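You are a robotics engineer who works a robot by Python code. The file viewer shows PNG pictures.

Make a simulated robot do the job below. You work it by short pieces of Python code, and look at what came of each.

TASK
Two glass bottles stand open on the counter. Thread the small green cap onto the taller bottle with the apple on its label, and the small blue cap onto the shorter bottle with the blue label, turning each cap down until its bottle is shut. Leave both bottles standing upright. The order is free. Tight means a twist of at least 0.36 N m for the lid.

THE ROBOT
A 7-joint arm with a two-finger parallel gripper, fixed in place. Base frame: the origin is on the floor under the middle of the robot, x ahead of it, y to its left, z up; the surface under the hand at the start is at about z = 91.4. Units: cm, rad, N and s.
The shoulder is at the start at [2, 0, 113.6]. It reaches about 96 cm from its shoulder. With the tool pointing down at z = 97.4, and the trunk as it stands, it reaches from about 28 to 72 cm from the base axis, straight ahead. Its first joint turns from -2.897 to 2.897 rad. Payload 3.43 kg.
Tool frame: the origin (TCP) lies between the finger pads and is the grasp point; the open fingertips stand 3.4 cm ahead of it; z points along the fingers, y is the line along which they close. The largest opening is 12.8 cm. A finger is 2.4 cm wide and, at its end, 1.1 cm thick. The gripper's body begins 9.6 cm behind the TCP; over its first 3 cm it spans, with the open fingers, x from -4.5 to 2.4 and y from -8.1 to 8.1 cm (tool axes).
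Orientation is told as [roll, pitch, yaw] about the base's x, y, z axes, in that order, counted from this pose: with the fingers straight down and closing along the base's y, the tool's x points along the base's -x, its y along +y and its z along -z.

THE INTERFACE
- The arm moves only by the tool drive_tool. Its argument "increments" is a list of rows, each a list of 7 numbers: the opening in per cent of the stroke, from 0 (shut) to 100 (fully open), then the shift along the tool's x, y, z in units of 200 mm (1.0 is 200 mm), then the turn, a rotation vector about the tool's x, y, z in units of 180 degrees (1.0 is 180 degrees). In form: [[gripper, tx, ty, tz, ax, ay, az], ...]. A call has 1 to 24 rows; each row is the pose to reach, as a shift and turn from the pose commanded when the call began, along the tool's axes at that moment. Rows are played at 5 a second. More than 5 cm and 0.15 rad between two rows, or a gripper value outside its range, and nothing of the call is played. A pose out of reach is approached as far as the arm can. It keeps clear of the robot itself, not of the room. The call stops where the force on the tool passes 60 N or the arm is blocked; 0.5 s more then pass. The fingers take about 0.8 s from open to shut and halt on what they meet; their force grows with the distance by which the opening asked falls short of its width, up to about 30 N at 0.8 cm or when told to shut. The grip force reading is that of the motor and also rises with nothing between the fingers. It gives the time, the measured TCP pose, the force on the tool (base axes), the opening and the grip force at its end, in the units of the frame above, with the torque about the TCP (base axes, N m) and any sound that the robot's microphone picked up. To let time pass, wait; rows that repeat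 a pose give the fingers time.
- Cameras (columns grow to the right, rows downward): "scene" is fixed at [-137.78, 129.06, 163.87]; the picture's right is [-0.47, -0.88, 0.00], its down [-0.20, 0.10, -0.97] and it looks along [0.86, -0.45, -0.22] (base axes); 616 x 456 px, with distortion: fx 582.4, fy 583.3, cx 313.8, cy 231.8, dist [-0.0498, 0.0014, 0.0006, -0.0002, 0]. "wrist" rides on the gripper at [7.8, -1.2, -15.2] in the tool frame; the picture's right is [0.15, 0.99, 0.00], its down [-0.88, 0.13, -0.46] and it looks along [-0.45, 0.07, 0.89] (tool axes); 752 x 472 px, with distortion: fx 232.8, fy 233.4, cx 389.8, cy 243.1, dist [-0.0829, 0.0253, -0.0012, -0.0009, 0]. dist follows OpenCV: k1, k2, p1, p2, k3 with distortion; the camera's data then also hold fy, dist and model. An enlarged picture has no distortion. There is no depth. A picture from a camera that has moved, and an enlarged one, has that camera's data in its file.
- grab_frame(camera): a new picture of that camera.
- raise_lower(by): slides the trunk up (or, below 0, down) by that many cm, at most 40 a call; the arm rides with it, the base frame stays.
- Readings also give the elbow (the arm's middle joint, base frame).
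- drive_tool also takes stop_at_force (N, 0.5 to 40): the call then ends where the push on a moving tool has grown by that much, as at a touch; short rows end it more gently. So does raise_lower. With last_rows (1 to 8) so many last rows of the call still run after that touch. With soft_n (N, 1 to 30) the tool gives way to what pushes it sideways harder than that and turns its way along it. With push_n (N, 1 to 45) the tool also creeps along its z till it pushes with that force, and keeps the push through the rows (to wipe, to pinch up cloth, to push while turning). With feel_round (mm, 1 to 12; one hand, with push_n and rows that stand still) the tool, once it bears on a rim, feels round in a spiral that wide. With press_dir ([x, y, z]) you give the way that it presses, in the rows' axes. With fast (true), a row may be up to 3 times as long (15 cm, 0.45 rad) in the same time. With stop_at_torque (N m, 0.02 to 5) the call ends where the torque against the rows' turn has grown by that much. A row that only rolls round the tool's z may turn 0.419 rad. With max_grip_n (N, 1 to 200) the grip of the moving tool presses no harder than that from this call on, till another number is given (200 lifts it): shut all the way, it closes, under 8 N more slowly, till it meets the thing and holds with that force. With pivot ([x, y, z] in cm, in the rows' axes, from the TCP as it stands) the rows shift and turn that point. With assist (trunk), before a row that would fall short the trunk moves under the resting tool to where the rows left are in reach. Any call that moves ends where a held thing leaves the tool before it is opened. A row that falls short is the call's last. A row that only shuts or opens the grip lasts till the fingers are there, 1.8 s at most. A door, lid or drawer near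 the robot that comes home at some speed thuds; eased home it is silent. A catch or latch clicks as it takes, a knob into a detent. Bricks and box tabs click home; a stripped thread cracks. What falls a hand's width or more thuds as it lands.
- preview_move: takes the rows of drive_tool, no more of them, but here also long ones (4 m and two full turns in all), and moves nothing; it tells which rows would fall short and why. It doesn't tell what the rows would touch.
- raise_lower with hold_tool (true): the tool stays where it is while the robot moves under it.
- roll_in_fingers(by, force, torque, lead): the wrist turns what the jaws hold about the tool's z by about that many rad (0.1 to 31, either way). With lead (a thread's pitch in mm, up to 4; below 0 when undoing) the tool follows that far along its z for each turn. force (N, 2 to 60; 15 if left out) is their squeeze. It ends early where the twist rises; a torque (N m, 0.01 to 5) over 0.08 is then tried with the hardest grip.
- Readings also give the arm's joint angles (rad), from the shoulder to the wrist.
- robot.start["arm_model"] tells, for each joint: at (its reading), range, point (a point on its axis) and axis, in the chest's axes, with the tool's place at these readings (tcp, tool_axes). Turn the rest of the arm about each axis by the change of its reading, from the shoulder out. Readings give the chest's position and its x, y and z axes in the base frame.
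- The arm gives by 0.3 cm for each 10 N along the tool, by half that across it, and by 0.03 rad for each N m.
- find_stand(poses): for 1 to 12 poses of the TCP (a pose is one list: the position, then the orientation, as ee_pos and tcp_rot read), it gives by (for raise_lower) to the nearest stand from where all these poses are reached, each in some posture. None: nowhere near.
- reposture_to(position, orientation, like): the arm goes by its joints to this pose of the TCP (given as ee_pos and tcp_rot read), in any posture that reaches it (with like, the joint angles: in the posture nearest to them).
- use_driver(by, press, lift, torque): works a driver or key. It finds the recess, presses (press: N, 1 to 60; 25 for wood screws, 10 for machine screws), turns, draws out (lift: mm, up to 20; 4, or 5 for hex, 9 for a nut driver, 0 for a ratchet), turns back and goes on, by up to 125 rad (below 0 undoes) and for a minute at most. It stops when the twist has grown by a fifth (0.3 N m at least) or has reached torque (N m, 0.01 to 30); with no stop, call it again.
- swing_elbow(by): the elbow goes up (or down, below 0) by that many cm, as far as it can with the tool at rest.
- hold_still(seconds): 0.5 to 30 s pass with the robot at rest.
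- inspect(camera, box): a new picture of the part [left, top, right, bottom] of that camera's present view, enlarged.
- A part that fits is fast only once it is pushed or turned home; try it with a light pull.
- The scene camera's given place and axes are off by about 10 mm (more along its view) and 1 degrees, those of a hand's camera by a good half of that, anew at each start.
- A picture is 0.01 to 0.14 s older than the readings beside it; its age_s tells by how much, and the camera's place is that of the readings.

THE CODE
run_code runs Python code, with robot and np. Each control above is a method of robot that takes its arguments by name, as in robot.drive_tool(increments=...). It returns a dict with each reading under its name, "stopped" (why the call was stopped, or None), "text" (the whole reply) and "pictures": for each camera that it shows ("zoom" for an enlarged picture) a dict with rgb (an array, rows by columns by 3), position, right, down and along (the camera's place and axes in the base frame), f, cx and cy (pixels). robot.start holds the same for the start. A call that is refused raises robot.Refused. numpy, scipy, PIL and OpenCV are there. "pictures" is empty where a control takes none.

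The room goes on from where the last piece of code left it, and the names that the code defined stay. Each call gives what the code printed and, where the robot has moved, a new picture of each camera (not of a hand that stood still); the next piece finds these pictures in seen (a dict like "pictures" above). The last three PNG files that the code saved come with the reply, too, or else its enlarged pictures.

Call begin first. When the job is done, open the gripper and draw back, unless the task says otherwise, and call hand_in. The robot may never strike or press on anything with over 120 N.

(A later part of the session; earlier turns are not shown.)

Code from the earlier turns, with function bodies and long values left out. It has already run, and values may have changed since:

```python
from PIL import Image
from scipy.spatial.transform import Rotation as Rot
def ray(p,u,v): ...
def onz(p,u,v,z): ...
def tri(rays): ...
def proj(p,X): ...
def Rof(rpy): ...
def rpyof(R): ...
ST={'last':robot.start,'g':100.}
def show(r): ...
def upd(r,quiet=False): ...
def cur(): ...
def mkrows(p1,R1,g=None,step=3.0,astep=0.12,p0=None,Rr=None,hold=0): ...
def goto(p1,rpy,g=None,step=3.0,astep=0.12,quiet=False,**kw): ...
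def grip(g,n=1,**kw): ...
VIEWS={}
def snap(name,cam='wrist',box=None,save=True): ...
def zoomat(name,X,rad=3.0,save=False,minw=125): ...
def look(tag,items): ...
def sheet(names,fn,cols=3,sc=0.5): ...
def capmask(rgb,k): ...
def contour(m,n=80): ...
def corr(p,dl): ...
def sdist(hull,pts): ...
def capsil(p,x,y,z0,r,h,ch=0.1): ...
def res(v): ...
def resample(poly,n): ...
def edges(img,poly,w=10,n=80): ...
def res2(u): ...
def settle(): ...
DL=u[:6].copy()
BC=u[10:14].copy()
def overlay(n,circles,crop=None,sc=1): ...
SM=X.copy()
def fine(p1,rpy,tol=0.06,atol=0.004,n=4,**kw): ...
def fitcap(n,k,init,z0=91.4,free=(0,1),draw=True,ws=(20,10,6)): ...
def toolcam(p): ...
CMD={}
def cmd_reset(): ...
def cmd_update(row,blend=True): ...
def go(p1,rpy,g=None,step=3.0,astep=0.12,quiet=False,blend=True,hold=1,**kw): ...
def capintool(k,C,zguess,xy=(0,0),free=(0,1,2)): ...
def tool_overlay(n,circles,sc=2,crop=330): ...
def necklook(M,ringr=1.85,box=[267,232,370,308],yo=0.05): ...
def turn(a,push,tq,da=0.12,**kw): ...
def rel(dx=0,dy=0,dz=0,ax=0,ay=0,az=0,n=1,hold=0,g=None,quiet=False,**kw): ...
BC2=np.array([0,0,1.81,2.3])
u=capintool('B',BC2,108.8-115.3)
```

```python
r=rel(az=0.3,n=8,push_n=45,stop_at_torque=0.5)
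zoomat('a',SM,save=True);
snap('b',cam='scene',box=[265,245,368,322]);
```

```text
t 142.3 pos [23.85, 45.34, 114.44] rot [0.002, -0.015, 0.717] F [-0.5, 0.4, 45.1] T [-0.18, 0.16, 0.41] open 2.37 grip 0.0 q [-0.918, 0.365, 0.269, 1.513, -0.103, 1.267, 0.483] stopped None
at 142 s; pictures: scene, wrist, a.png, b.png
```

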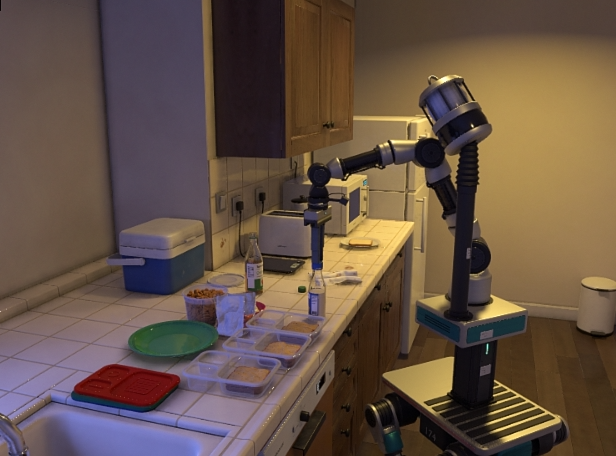

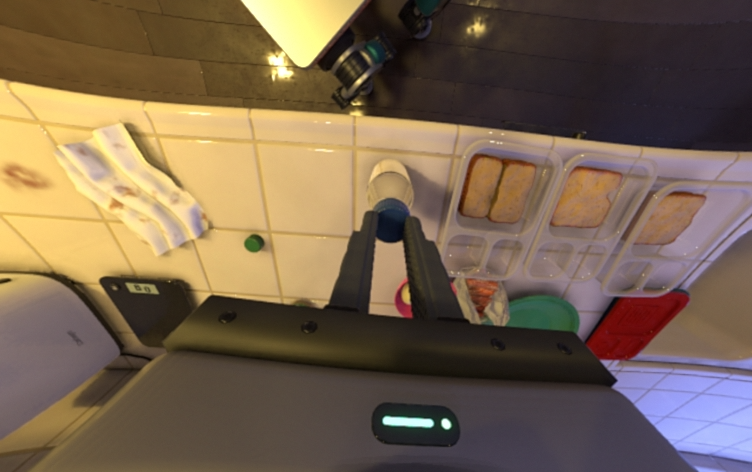

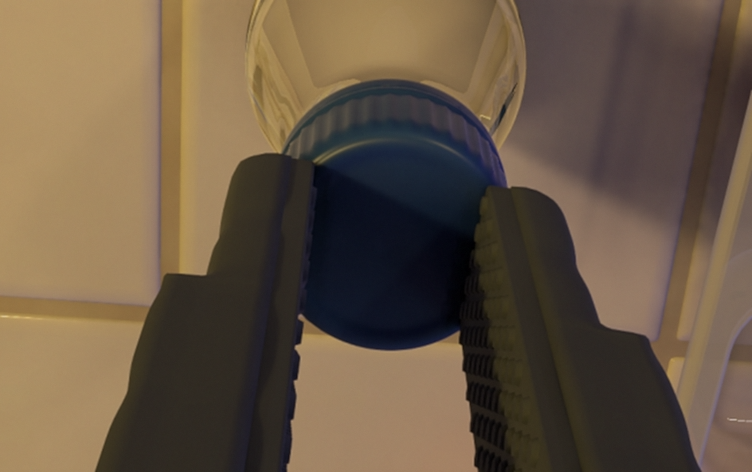

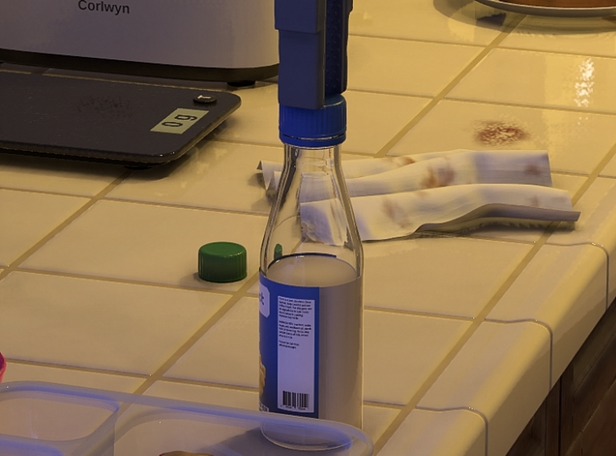

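```python
r=rel(dz=0.22,n=2,hold=2)
if r['ft_force'][2]<50: r=rel(dz=(52-r['ft_force'][2])/30,n=2,hold=2)
for i in range(3):
    r=rel(az=0.12,n=3)
    if r['stopped'] or r['torque'][2]>0.55: break
zoomat('a',SM,save=True);
snap('b',cam='scene',box=[265,245,368,322]);
```

```text
t 143.1 pos [23.86, 45.35, 114.44] rot [0.001, -0.012, 0.711] F [-2.4, -2.1, 48.0] T [-0.26, 0.17, 0.22] open 2.37 grip 0.1 q [-0.92, 0.367, 0.267, 1.511, -0.103, 1.269, 0.489] stopped None
t 144.0 pos [23.85, 45.32, 114.43] rot [0.002, -0.016, 0.708] F [-0.6, -0.7, 52.0] T [-0.31, 0.17, 0.09] open 2.37 grip 0.8 q [-0.92, 0.363, 0.267, 1.515, -0.103, 1.265, 0.492] stopped None
t 145.2 pos [23.84, 45.29, 114.43] rot [0.005, -0.016, 0.596] F [1.4, -1.9, 51.0] T [-0.36, 0.16, 0.46] open 2.37 grip 0.1 q [-0.934, 0.36, 0.248, 1.518, -0.098, 1.262, 0.6] stopped None
t 146.4 pos [24.02, 45.26, 114.34] rot [0.007, -0.011, 0.48] F [-1.9, -1.8, 53.7] T [-0.33, 0.2, 0.46] open 2.37 grip 0.1 q [-0.946, 0.365, 0.229, 1.51, -0.086, 1.269, 0.707] stopped None
t 147.4 pos [23.98, 45.21, 114.34] rot [0.007, -0.014, 0.358] F [-1.2, -1.6, 51.4] T [-0.34, 0.23, 0.5] open 2.37 grip 0.4 q [-0.962, 0.36, 0.209, 1.515, -0.082, 1.264, 0.822] stopped None
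at 147 s; pictures: scene, wrist, a.png, b.png
```

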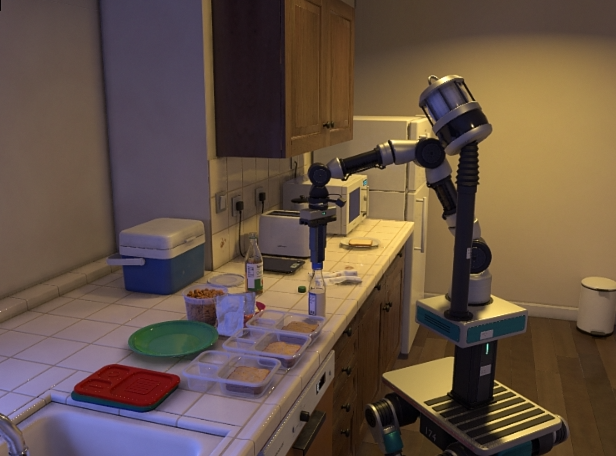

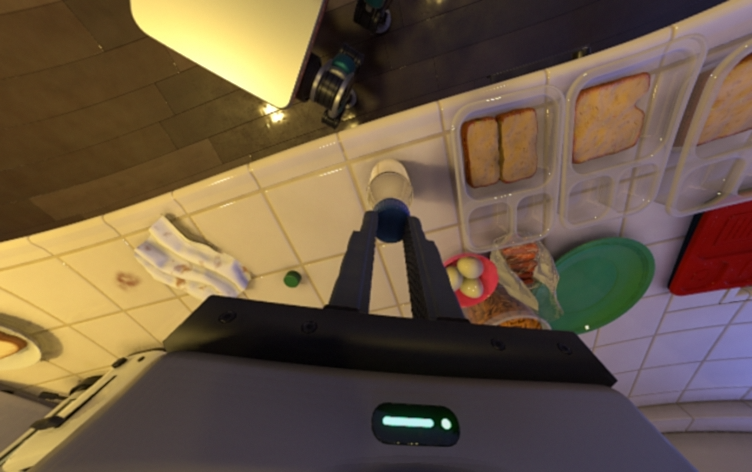

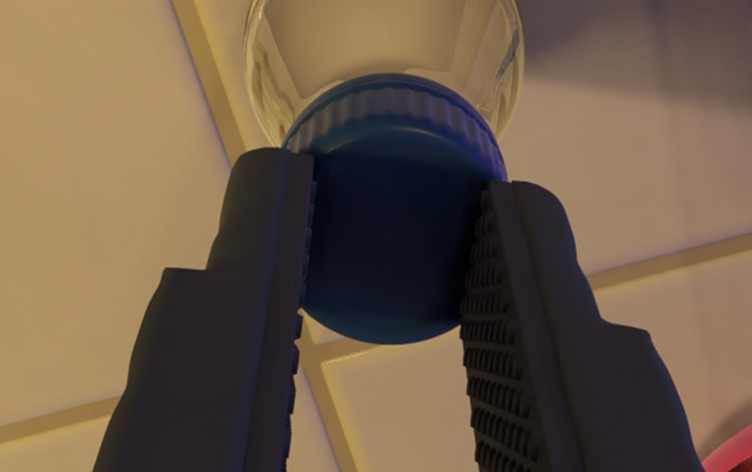

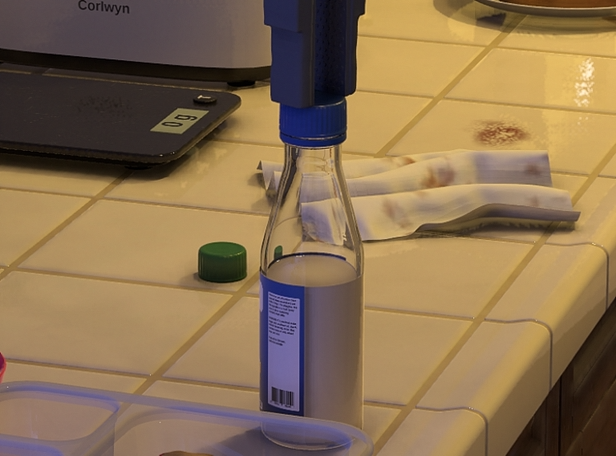

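```python
r=rel(dz=-1.2,n=6)
r=rel(dz=-1.2,n=6)
r=rel(dz=-2,n=3,hold=1)
rel(g=50,n=3);cmd_reset()
u=capintool('B',BC2,108.8-cur()[0][2])
snap('b',cam='scene',box=[265,245,368,322]);
```

```text
t 149.0 pos [23.99, 45.26, 114.36] rot [0.003, -0.008, 0.347] F [0.7, -1.8, 26.4] T [-0.18, 0.05, 0.18] open 2.38 grip 0.6 q [-0.963, 0.361, 0.208, 1.51, -0.08, 1.272, 0.834] stopped None
t 150.4 pos [23.99, 45.22, 114.39] rot [-0.001, -0.005, 0.341] F [0.4, 1.1, 2.1] T [0.02, 0.01, 0.0] open 2.38 grip 0.7 q [-0.963, 0.356, 0.206, 1.511, -0.079, 1.278, 0.836] stopped None
t 151.6 pos [23.98, 45.29, 116.37] rot [-0.003, -0.003, 0.341] F [-0.1, 0.7, -0.6] T [-0.01, 0.0, -0.02] open 2.34 grip 0.0 q [-0.963, 0.347, 0.209, 1.471, -0.077, 1.33, 0.838] stopped None
t 152.5 pos [23.82, 45.27, 116.34] rot [-0.003, -0.003, 0.341] F [0.4, 0.7, 1.2] T [-0.05, 0.02, -0.01] open 6.37 grip 0.0 q [-0.963, 0.347, 0.209, 1.473, -0.077, 1.326, 0.838] stopped None
   cap in tool [ 0.105  0.12  -7.405  1.81   2.3  ] 0.48
at 153 s; pictures: scene, wrist, fit.png, b.png
```

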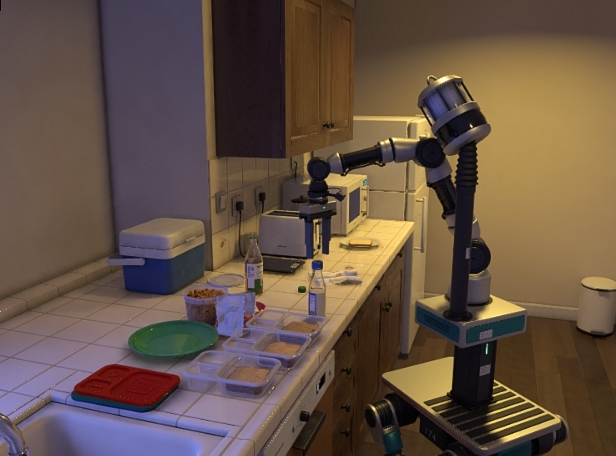

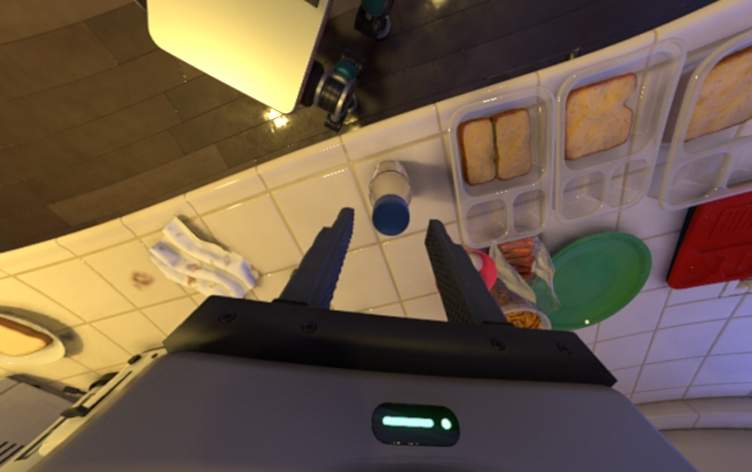

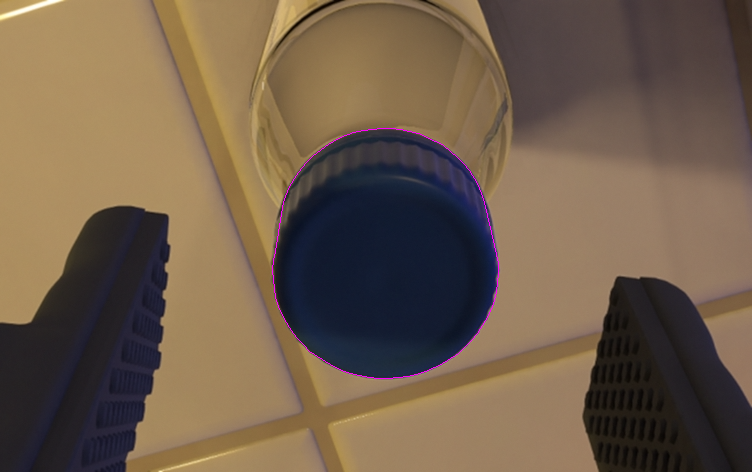

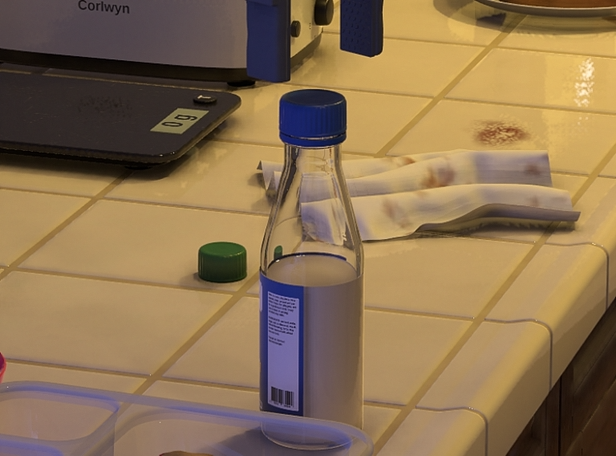

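```python
T=CMD['p']+Rot.from_euler('z',0.341).apply([u[0],u[1]-0.04,0])
go([T[0],T[1],114.6],[0,0,0.341],step=1,blend=False)
u=capintool('B',BC2,108.8-114.6)
T=CMD['p']+Rot.from_euler('z',0.341).apply([u[0],u[1]-0.04,0])
go([T[0],T[1],112.9],[0,0,0.341],step=1,blend=False)
rel(g=32,n=2)
rel(g=0,n=3)
rel(dz=-0.8,n=4,hold=4)
snap('b',cam='scene',box=[265,245,368,322]);
```

```text
t 153.5 pos [24.2, 45.4, 114.71] rot [-0.003, -0.003, 0.341] F [1.0, -0.4, -0.3] T [0.02, 0.0, 0.0] open 6.37 grip 0.1 q [-0.962, 0.36, 0.208, 1.504, -0.08, 1.283, 0.838] stopped None
   cmd [ 23.892  45.38  114.6  ] [0.    0.    0.341]
   cap in tool [-0.06   0.095 -5.701  1.81   2.3  ] 0.5
t 154.5 pos [23.87, 45.46, 112.83] rot [0.004, 0.002, 0.342] F [-0.1, 0.7, -0.3] T [0.01, -0.01, 0.0] open 6.37 grip 0.0 q [-0.958, 0.372, 0.209, 1.539, -0.075, 1.239, 0.836] stopped None
   cmd [ 23.817  45.412 112.9  ] [0.    0.    0.341]
t 155.3 pos [23.87, 45.45, 112.84] rot [0.004, 0.002, 0.342] F [0.6, -0.5, 0.8] T [-0.03, 0.0, -0.01] open 4.05 grip 0.1 q [-0.958, 0.37, 0.209, 1.539, -0.075, 1.239, 0.836] stopped None
t 156.3 pos [23.87, 45.44, 112.84] rot [0.004, 0.002, 0.342] F [0.1, -0.3, 0.4] T [-0.02, -0.04, 0.02] open 3.67 grip 30.0 q [-0.958, 0.37, 0.209, 1.539, -0.075, 1.239, 0.836] stopped None
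t 158.0 pos [24.12, 45.56, 113.58] rot [0.004, 0.002, 0.342] F [0.5, 0.4, -3.8] T [-0.01, 0.0, 0.02] open 3.67 grip 29.5 q [-0.958, 0.37, 0.211, 1.52, -0.073, 1.26, 0.834] stopped None
at 158 s; pictures: scene, wrist, fit.png, b.png
```

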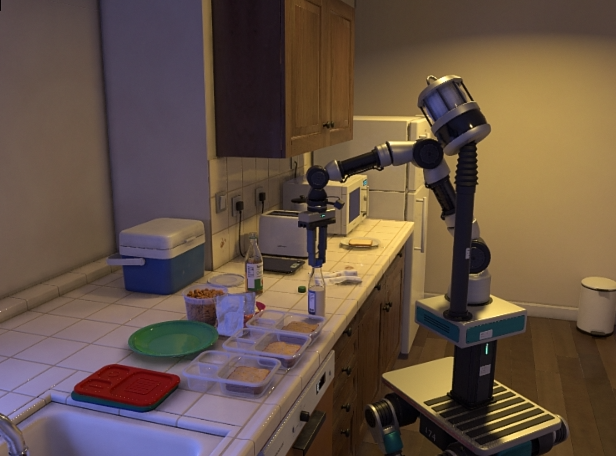

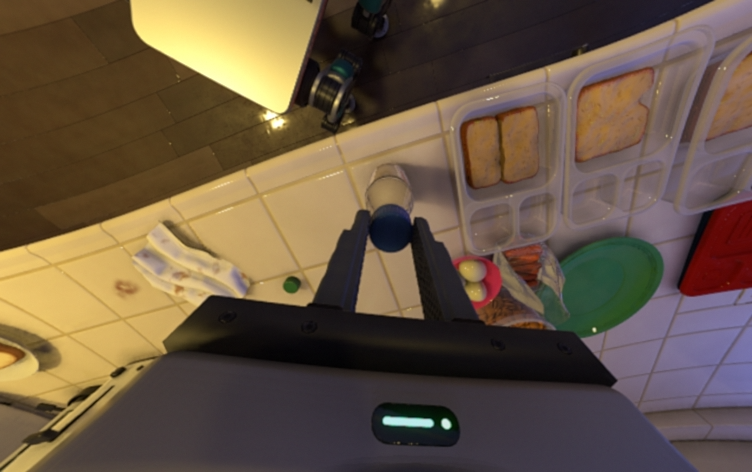

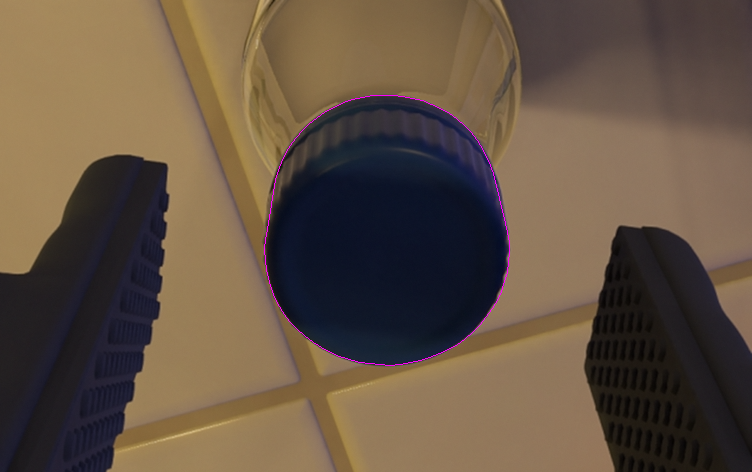

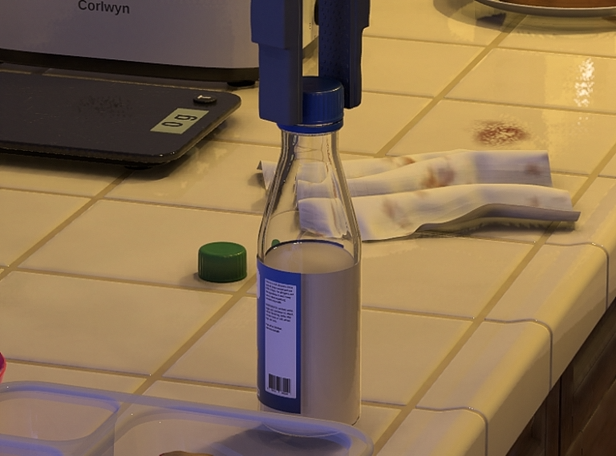

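```python
rel(az=-1.75,n=18,hold=2)
r=rel(dz=1.2,n=10,stop_at_force=4)
rel(n=3)
print(ST['last']['ft_force'])
```

```text
t 162.1 pos [24.12, 45.55, 113.58] rot [0.003, -0.002, 2.087] F [0.3, 0.8, -3.3] T [0.02, -0.02, 0.0] open 3.67 grip 29.8 q [-0.731, 0.403, 0.518, 1.52, -0.201, 1.274, -0.813] stopped None
t 164.5 pos [24.08, 45.32, 112.87] rot [0.003, -0.002, 2.087] F [-0.1, 0.2, -2.3] T [-0.02, 0.02, 0.0] open 3.67 grip 30.3 q [-0.731, 0.407, 0.518, 1.534, -0.204, 1.257, -0.81] stopped stopped in row 9: the force on the tool changed by as much as was asked; the commanded pose now lies on the row's line, as far along as the tool got
time: 164.5
ee_pos: [24.08, 45.32, 112.87]
tcp_rot: [0.003, -0.002, 2.087]
ft_force: [-0.1, 0.2, -2.3]
torque: [-0.02, 0.02, 0.0]
opening: 3.67
grip_force: 30.3
joint angles: [-0.731, 0.407, 0.518, 1.534, -0.204, 1.257, -0.81]
elbow: [13.5, 12.52, 145.4]
joints allow a turn about the tool's z of: [4.014, -2.793]
trunk travel left (down, up): [-20.0, 12.4]
chest position: [-0.09, 0.01, 113.71]
chest axes: [[1.0, 0.0, -0.0001], [0.0, 1.0, -0.0001], [0.0001, 0.0001, 1.0]]
stopped in row 9: the force on the tool changed by as much as was asked; the commanded pose now lies on the row's line, as far along as the tool got
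t 165.1 pos [24.08, 45.32, 112.87] rot [0.003, -0.002, 2.087] F [0.3, 0.5, -2.2] T [-0.02, -0.02, 0.0] open 3.67 grip 30.3 q [-0.731, 0.407, 0.518, 1.534, -0.204, 1.257, -0.81] stopped None
[0.3, 0.5, -2.2]
at 165 s; pictures: scene, wrist
```

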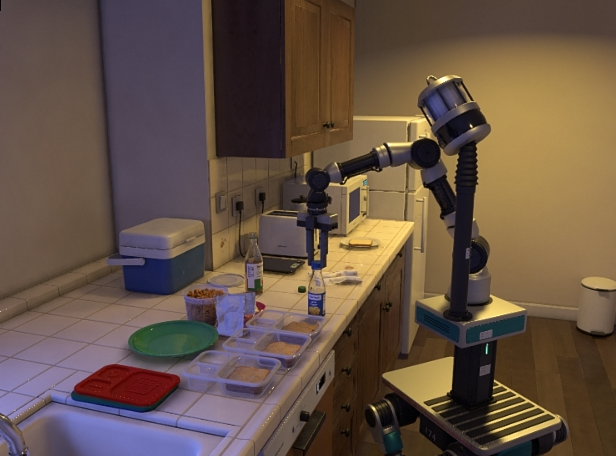

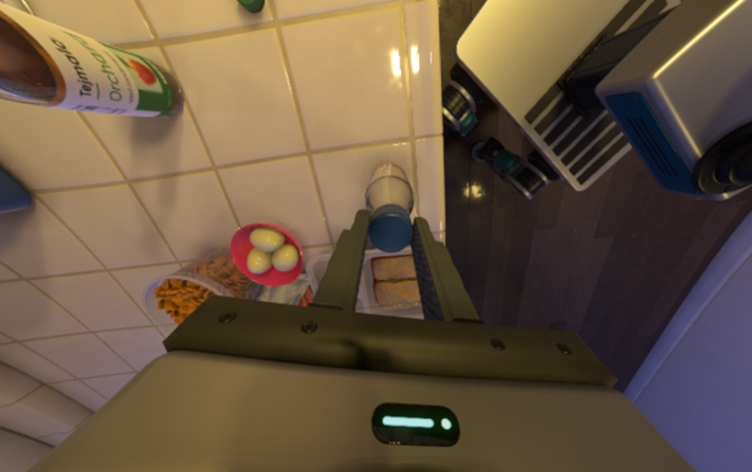

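```python
rel(dz=0.08,n=1,hold=1)
rel(g=33,n=2);rel(g=60,n=2)
rel(dz=-9,n=5,hold=1);cmd_reset()
snap('b',cam='scene',box=[225,222,345,312]);
go([36,40,124],[0,0,0.8],g=100,quiet=True)
go([46,43,121],[0,-0.6,0.76]);settle()
TB=np.array([57,53,114.])
zoomat('t0',TB,save=True);
zoomat('t0b',TB-[0,0,13],rad=9,save=True);
```

```text
t 165.6 pos [24.08, 45.32, 112.87] rot [0.003, -0.002, 2.087] F [0.3, 0.9, -2.3] T [-0.01, -0.02, 0.05] open 3.67 grip 29.8 q [-0.731, 0.407, 0.518, 1.534, -0.204, 1.257, -0.81] stopped None
t 166.4 pos [24.05, 45.27, 112.83] rot [0.003, -0.002, 2.087] F [0.0, 0.3, -0.9] T [-0.01, 0.0, 0.01] open 4.24 grip 0.0 q [-0.731, 0.407, 0.518, 1.538, -0.204, 1.255, -0.808] stopped None
t 167.4 pos [24.05, 45.27, 112.83] rot [0.003, -0.002, 2.087] F [0.2, -0.4, 0.7] T [0.02, -0.01, 0.01] open 7.67 grip 0.0 q [-0.731, 0.407, 0.518, 1.538, -0.204, 1.255, -0.808] stopped None
t 168.9 pos [23.99, 45.61, 121.84] rot [0.003, -0.002, 2.087] F [-0.5, 0.4, 0.1] T [0.03, 0.0, -0.01] open 7.67 grip 0.0 q [-0.744, 0.379, 0.534, 1.314, -0.187, 1.499, -0.829] stopped None
t 173.3 pos [45.89, 43.09, 121.08] rot [-0.006, -0.604, 0.765] F [-0.9, -0.3, 0.8] T [-0.02, -0.01, -0.02] open 12.77 grip 0.1 q [-0.597, 0.26, 0.23, 1.585, -0.131, 0.703, 0.112] stopped None
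   cmd [ 45.963  43.03  121.027] [-0.002 -0.601  0.762]
at 174 s; pictures: scene, wrist, b.png, t0.png, t0b.png
```

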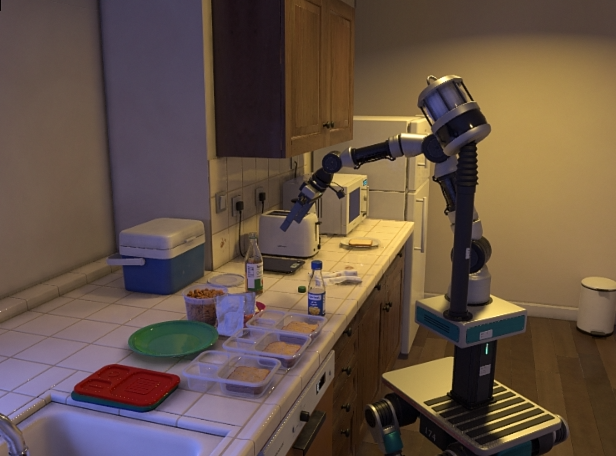

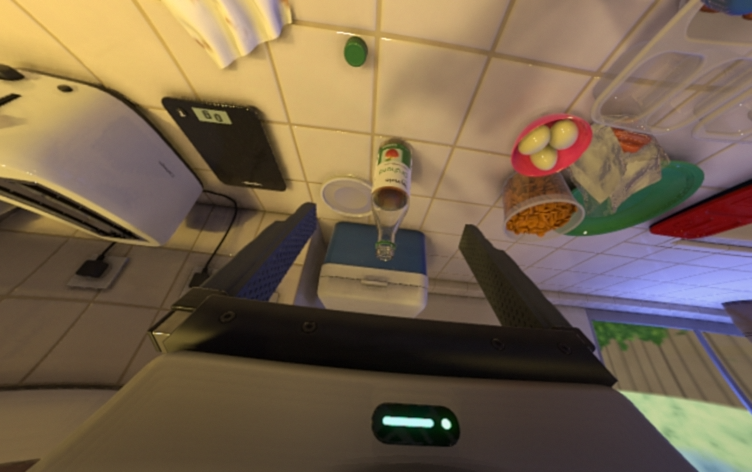

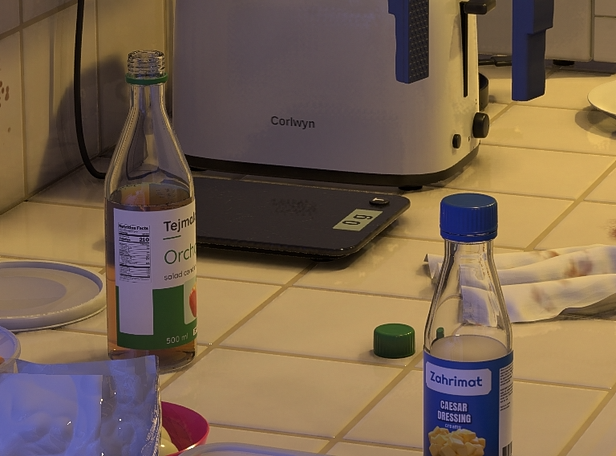

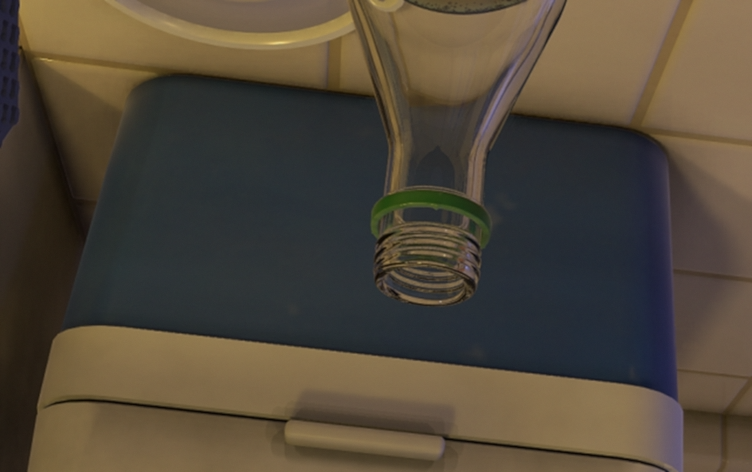

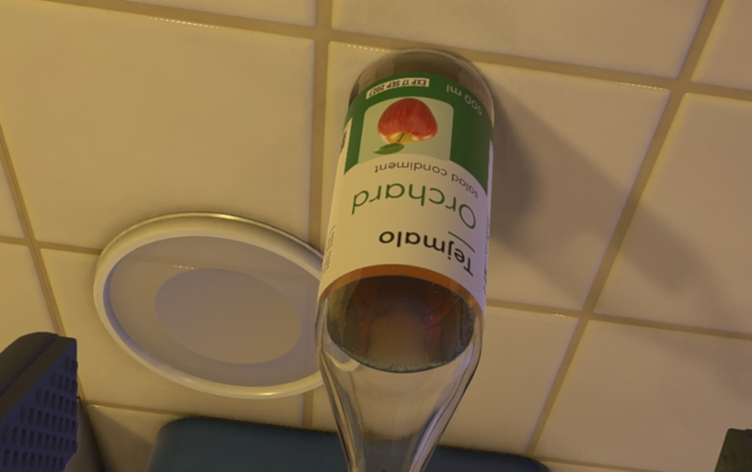

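```python
go([46,53,122],[0,-0.5,0.0]);settle()
zoomat('t1',TB,save=True);
go([52,48,121],[0,-0.6,1.1]);settle()
zoomat('t2',TB,save=True);
```

```text
t 175.7 pos [46.03, 52.96, 122.09] rot [-0.006, -0.503, -0.004] F [0.1, -0.4, -0.4] T [0.01, -0.03, 0.0] open 12.77 grip 0.0 q [-1.033, 0.763, -0.007, 0.716, -0.429, 1.408, 1.047] stopped None
   cmd [ 46.008  52.99  122.023] [-0.002 -0.501 -0.001]
t 178.8 pos [52.12, 48.01, 121.03] rot [0.003, -0.6, 1.098] F [-0.4, 0.0, -0.4] T [0.01, -0.01, 0.04] open 12.77 grip 0.0 q [-0.396, 0.559, 0.473, 1.187, -0.049, 0.876, -0.344] stopped None
   cmd [ 52.024  48.002 121.006] [ 0.001 -0.6    1.1  ]
at 179 s; pictures: scene, wrist, t1.png, t2.png
```

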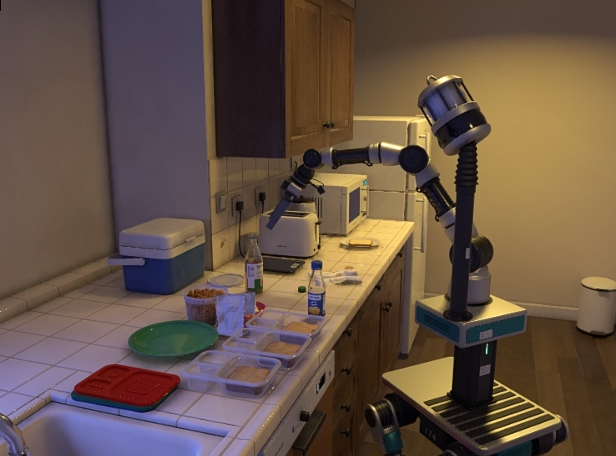

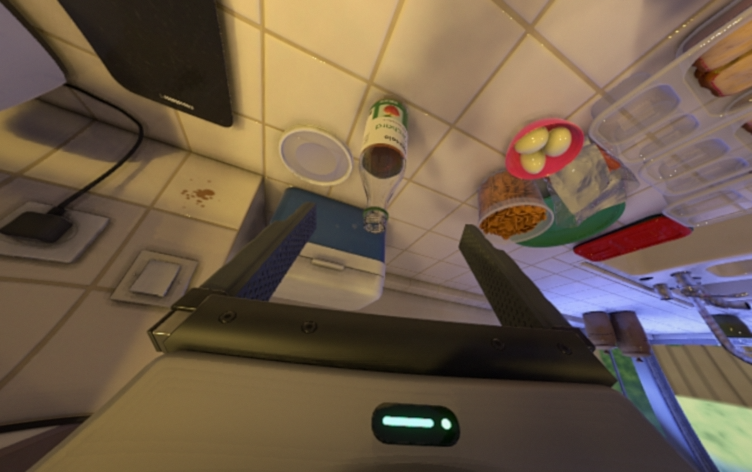

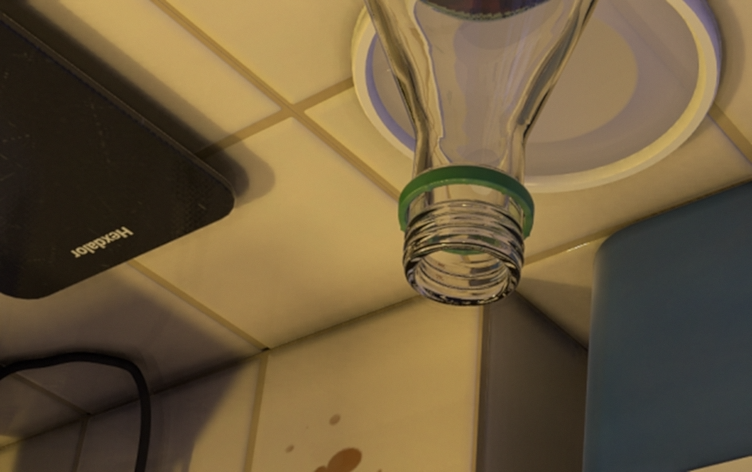

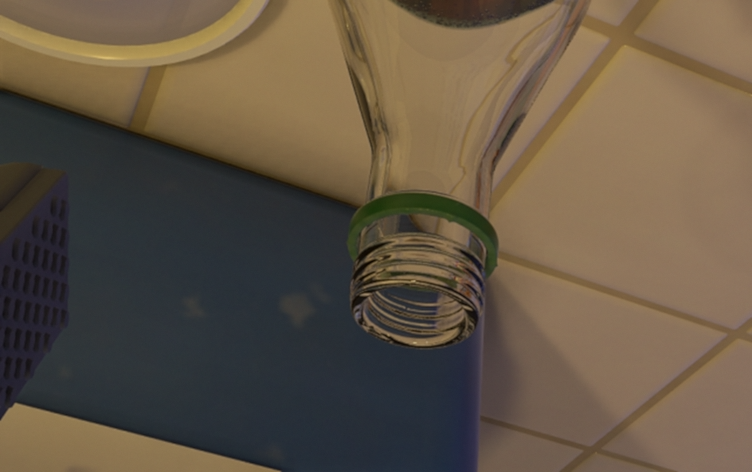

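```python
pts={'t0':(426,282),'t1':(462,274),'t2':(415,314)}
TM,e=tri([ray(corr(VIEWS[n],DL),*uv) for n,uv in pts.items()]);print(TM,e,np.hypot(*TM[:2]))
nm=[overlay(n,[(TM,1.25),(TM-[0,0,2.1],1.55)],crop=200,sc=1.5) for n in pts]
sheet(nm,'s.png',cols=3,sc=1)
o=overlay('t0b',[((TM[0],TM[1],z),3.2) for z in (92,98,104)])
Image.fromarray(VIEWS[o]['rgb']).save('a.png')
yaw=np.arctan2(TM[1],TM[0])
for pz in (103,):
    print(robot.find_stand(poses=[[TM[0],TM[1],pz,0,-1.0,yaw],[40,41,pz,0,-1.0,0.9],[TM[0]-7,TM[1]-7,pz+7,0,-1.0,yaw],[33,33,pz+8,0,-1.0,0.9]])['text'])
print(robot.find_stand(poses=[[TM[0],TM[1],117,0,0,yaw]])['text'])
for n,uv in dict(a=(322,33),b=(683,84),c=(588,316)).items(): print(onz(corr(VIEWS['t0b'],DL),*uv,91.4))
print(onz(corr(VIEWS['c0_G'],DL),490,226,91.4),onz(corr(VIEWS['c0_B'],DL),462,193,91.4))
```

```text
[ 57.036  54.93  114.606] [0.08171245440470379, 0.121348391790583, 0.04094190779746985] 79.18613680704854
by: -10.0
by: None
[58.079 49.272 91.4  ]
[46.936 60.294 91.4  ]
[57.932 71.39  91.4  ]
[47.31 38.47 91.4 ] [35.65  48.847 91.4  ]
at 179 s; pictures: scene, wrist, s.png, a.png
```

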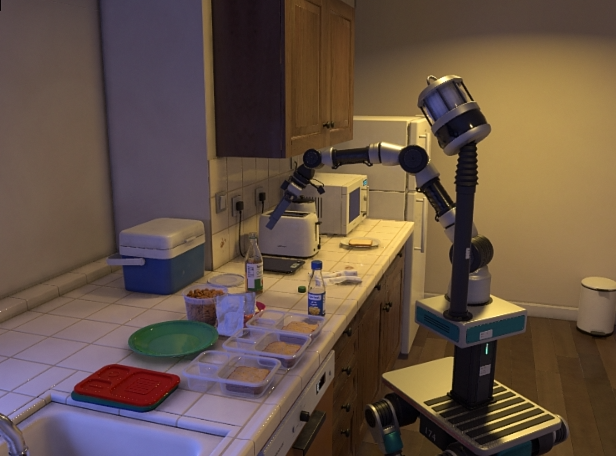

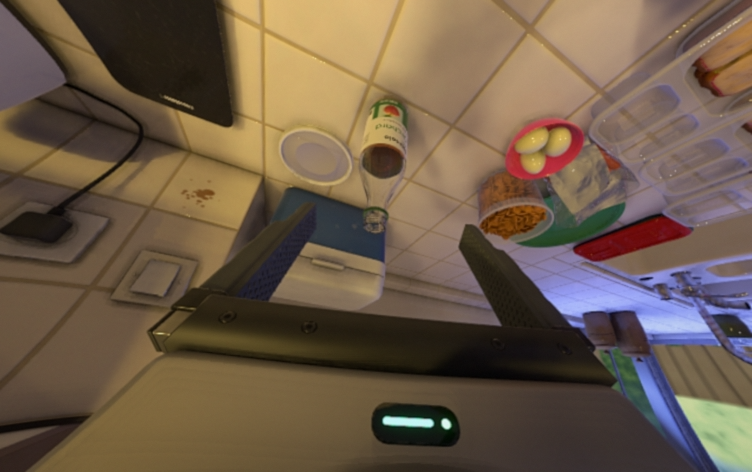

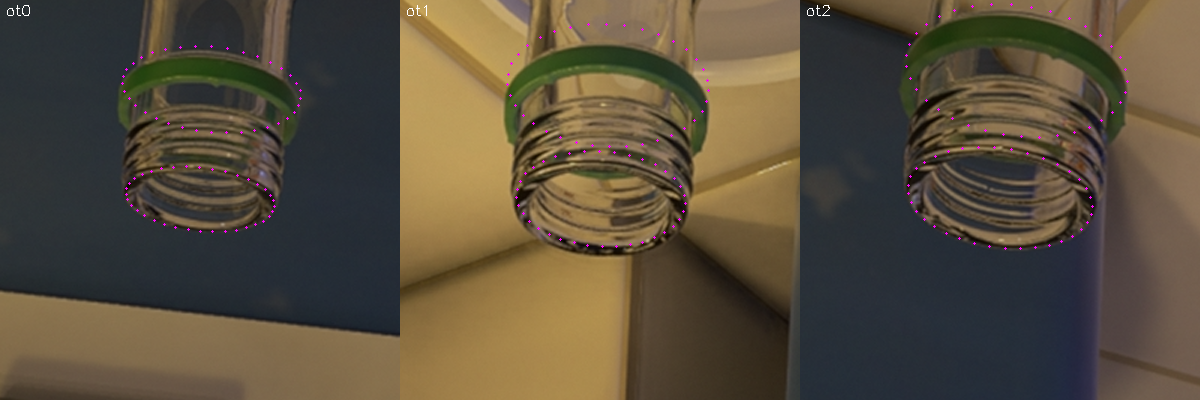

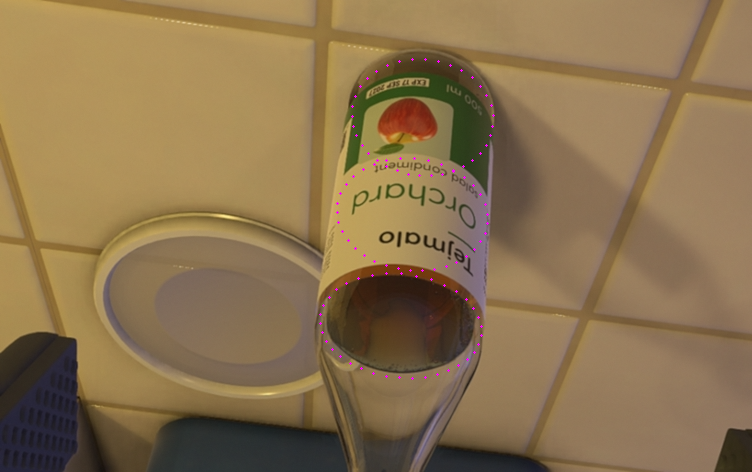

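```python
PT=-0.85;yaw=0.78
Rg=Rof([0,PT,yaw]);Pg=np.array([TM[0],TM[1],102.0]);Ppre=Pg-Rg[:,2]*10
SET=np.array([38.6,41.0,102.0]);Rs=Rof([0,PT,0.92])
def prev(poses):
    rows=[]
    for p,R in poses:
        d=CMD['R'].T@(np.array(p)-CMD['p']);rv=Rot.from_matrix(CMD['R'].T@R).as_rotvec()
        rows.append([float(x) for x in [ST['g'],*(d/20),*(rv/np.pi)]])
    print(robot.preview_move(increments=rows)['text'])
prev([([48,46,120],Rg),(Ppre,Rg),(Pg,Rg),(Pg+[0,0,3],Rg),(SET+[0,0,3],Rs),(SET,Rs),(SET-Rs[:,2]*6,Rs),(SET-Rs[:,2]*6+[0,0,16],Rs)])
```

```text
every row is in reach
at 179 s; pictures: scene, wrist
```

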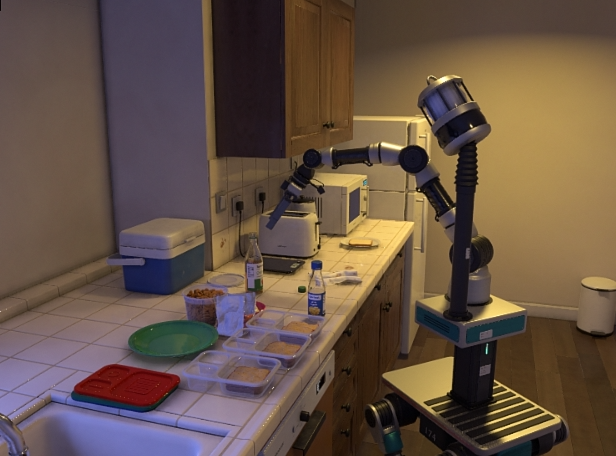

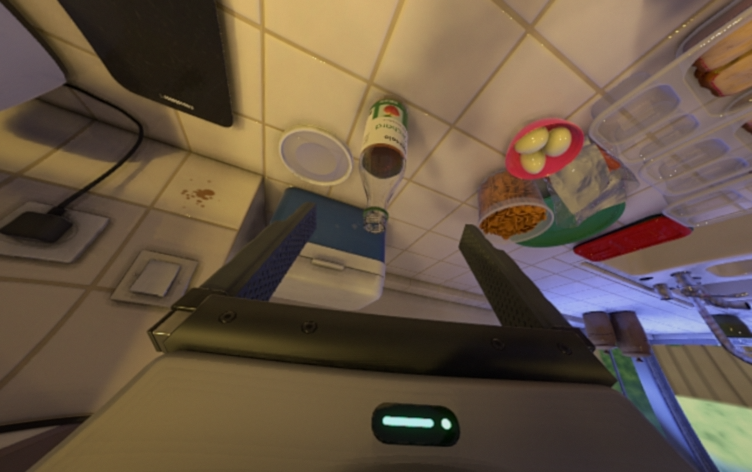

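```python
go([49,47,120],Rg,quiet=True)
go(Ppre,Rg,step=2)
go(Pg-Rg[:,2]*4,Rg,step=1.5)
zoomat('g0',[TM[0],TM[1],101],rad=7)
o=overlay('g0',[((TM[0],TM[1],z),3.35) for z in (92.5,98,103.5)])
Image.fromarray(VIEWS[o]['rgb']).save('a.png')
snap('b',cam='scene',box=[215,190,375,310]);
```

```text
t 182.5 pos [51.76, 49.84, 108.66] rot [0.004, -0.853, 0.775] F [0.4, -0.2, 0.4] T [-0.02, 0.02, -0.03] open 12.77 grip 0.0 q [-0.747, 0.527, 0.054, 1.677, -0.293, 0.087, 0.283] stopped None
   cmd [ 51.706  49.679 108.61 ] [ 0.001 -0.851  0.779]
t 183.7 pos [55.08, 52.82, 104.34] rot [0.004, -0.852, 0.777] F [0.9, 0.4, -1.1] T [0.01, 0.01, -0.01] open 12.77 grip 0.1 q [-0.747, 0.693, 0.051, 1.52, -0.293, 0.08, 0.276] stopped None
   cmd [ 54.93   52.817 104.59 ] [ 0.001 -0.85   0.779]
at 184 s; pictures: scene, wrist, a.png, b.png
```

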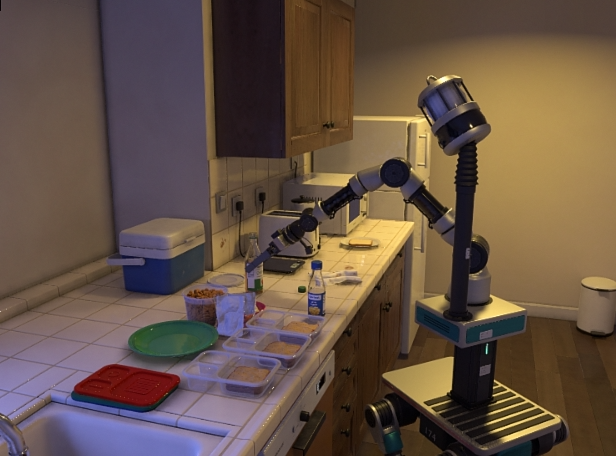

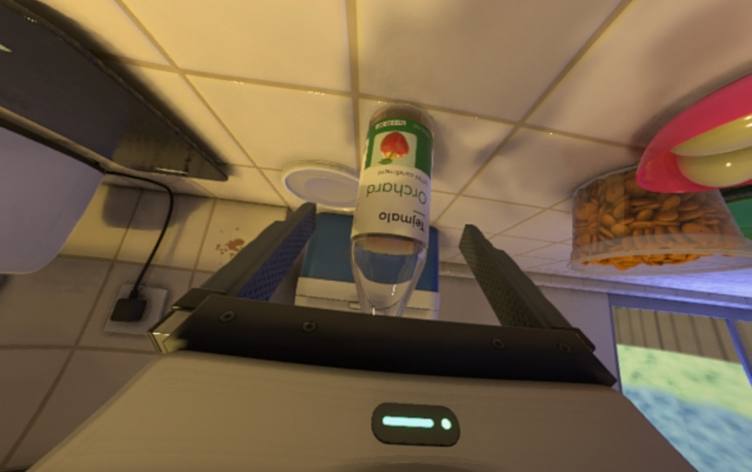

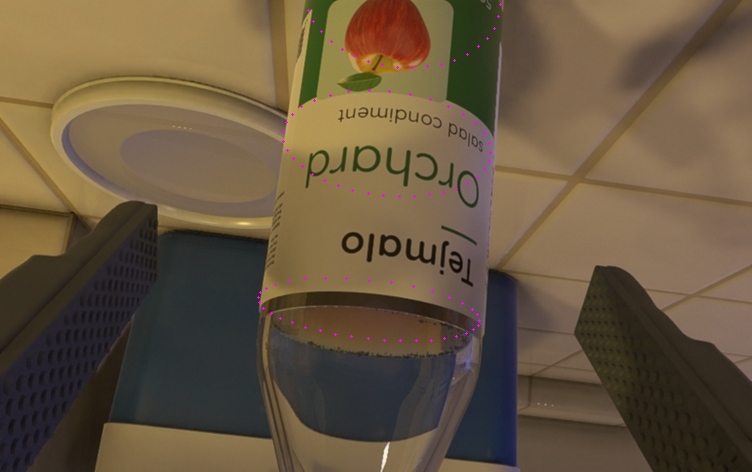

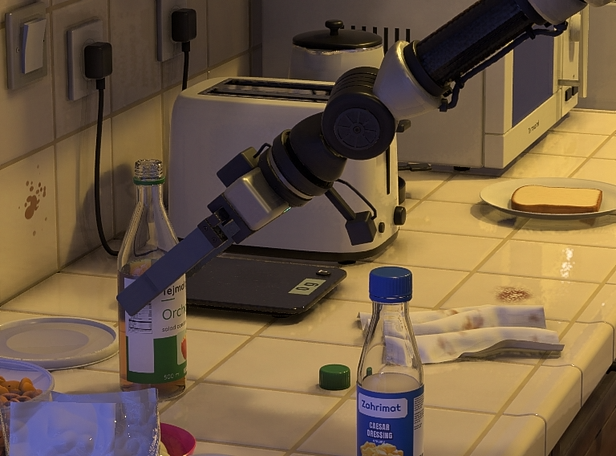

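```python
Pg2=Pg-Rg[:,2]*1.0+Rg[:,1]*0.07
go(Pg2,Rg,step=1.0,stop_at_force=5)
rel(g=64,n=3)
for g in (58,55,52,49): rel(g=g,n=1)
rel(g=0,n=3)
zoomat('g0',[TM[0],TM[1],101],rad=7,save=True)
snap('b',cam='scene',box=[215,200,345,310]);
```

```text
t 185.3 pos [56.43, 54.52, 102.67] rot [0.004, -0.852, 0.777] F [1.1, 0.3, 0.0] T [0.0, 0.0, -0.01] open 12.77 grip 0.0 q [-0.757, 0.773, 0.045, 1.429, -0.291, 0.091, 0.276] stopped None
   cmd [ 56.449  54.463 102.662] [ 0.001 -0.85   0.779]
t 186.2 pos [56.44, 54.52, 102.67] rot [0.005, -0.854, 0.777] F [-0.4, -0.7, -0.3] T [0.02, 0.0, -0.05] open 8.14 grip 0.0 q [-0.757, 0.773, 0.045, 1.429, -0.291, 0.091, 0.276] stopped None
t 186.8 pos [56.44, 54.52, 102.67] rot [0.005, -0.854, 0.777] F [-0.5, -0.5, -0.3] T [0.01, 0.01, -0.01] open 7.45 grip 0.0 q [-0.757, 0.773, 0.045, 1.429, -0.291, 0.091, 0.276] stopped None
t 187.4 pos [56.44, 54.51, 102.68] rot [0.005, -0.854, 0.777] F [-0.2, -0.6, -0.2] T [0.01, 0.01, -0.04] open 7.04 grip 0.1 q [-0.757, 0.773, 0.045, 1.429, -0.291, 0.091, 0.276] stopped None
t 188.0 pos [56.46, 54.44, 102.68] rot [0.003, -0.855, 0.778] F [2.4, -0.9, 0.1] T [-0.04, -0.02, 0.01] open 6.69 grip 0.4 q [-0.757, 0.773, 0.044, 1.429, -0.291, 0.091, 0.276] stopped None
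t 188.9 pos [56.5, 54.46, 102.69] rot [-0.005, -0.854, 0.783] F [2.1, -1.7, 0.9] T [-0.06, -0.06, 0.01] open 6.58 grip 11.4 q [-0.771, 0.773, 0.028, 1.429, -0.291, 0.087, 0.281] stopped None
t 189.7 pos [56.5, 54.45, 102.68] rot [-0.001, -0.855, 0.778] F [1.9, -2.0, 0.5] T [-0.02, -0.17, -0.03] open 6.57 grip 29.9 q [-0.768, 0.773, 0.031, 1.431, -0.291, 0.086, 0.281] stopped None
at 190 s; pictures: scene, wrist, g0.png, b.png
```

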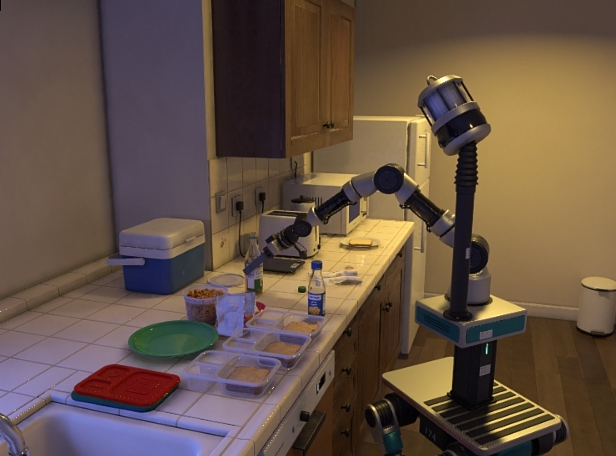

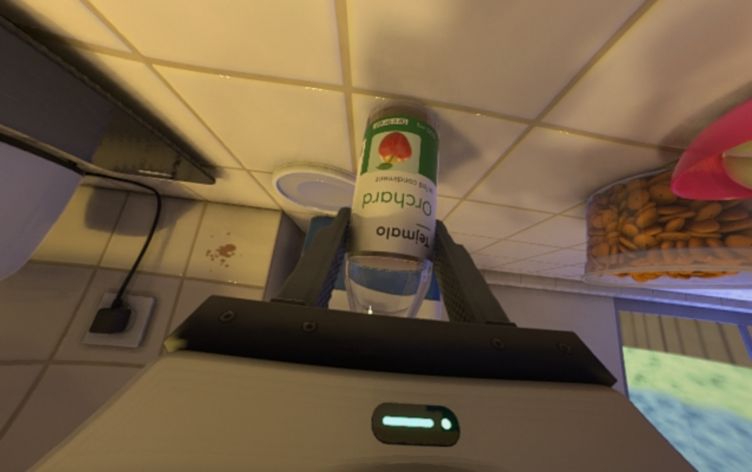

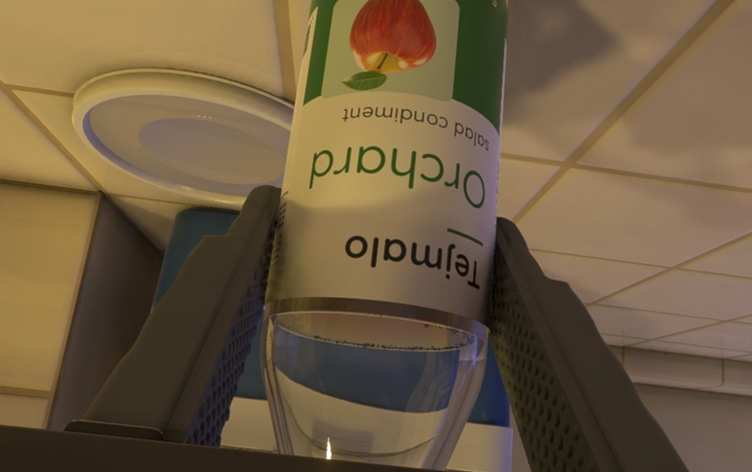

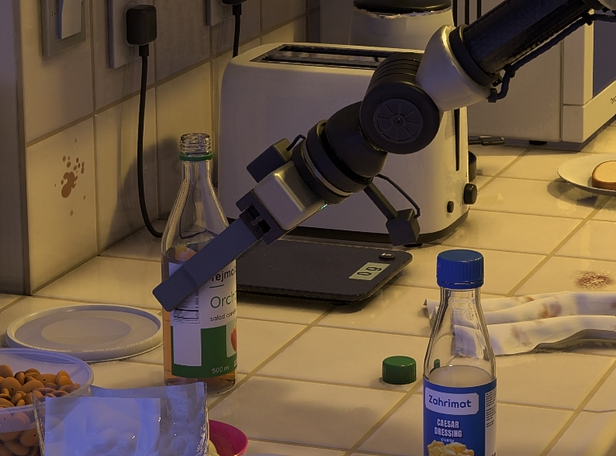

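```python
P0=CMD['p'].copy()
go(P0+[0,0,2.5],Rg,step=0.5,blend=False,hold=3)
Rs=Rof([0,PT,0.86]);SET=np.array([42.4,48.5,102.0])-Rs[:,2]*1.0
if ST['last']['ft_force'][2]<-3 and ST['last']['opening']>6.3:
    go(SET+[0,0,2.5],Rs,step=0.8,blend=False,hold=3)
snap('b',cam='scene',box=[225,210,355,320]);
```

```text
t 191.4 pos [56.51, 54.6, 105.17] rot [0.004, -0.849, 0.779] F [0.8, 0.4, -6.3] T [-0.04, 0.05, 0.01] open 6.57 grip 30.1 q [-0.74, 0.74, 0.072, 1.41, -0.29, 0.147, 0.262] stopped None
   cmd [ 56.449  54.463 105.162] [-0.   -0.85  0.78]
t 196.1 pos [41.95, 48.05, 105.13] rot [-0.009, -0.845, 0.869] F [0.1, 0.5, -8.4] T [-0.05, -0.02, -0.02] open 6.57 grip 30.0 q [-1.012, 0.408, -0.15, 2.004, -0.229, -0.115, 0.276] stopped None
   cmd [ 41.91   47.931 105.16 ] [-0.   -0.85  0.86]
at 196 s; pictures: scene, wrist, b.png
```

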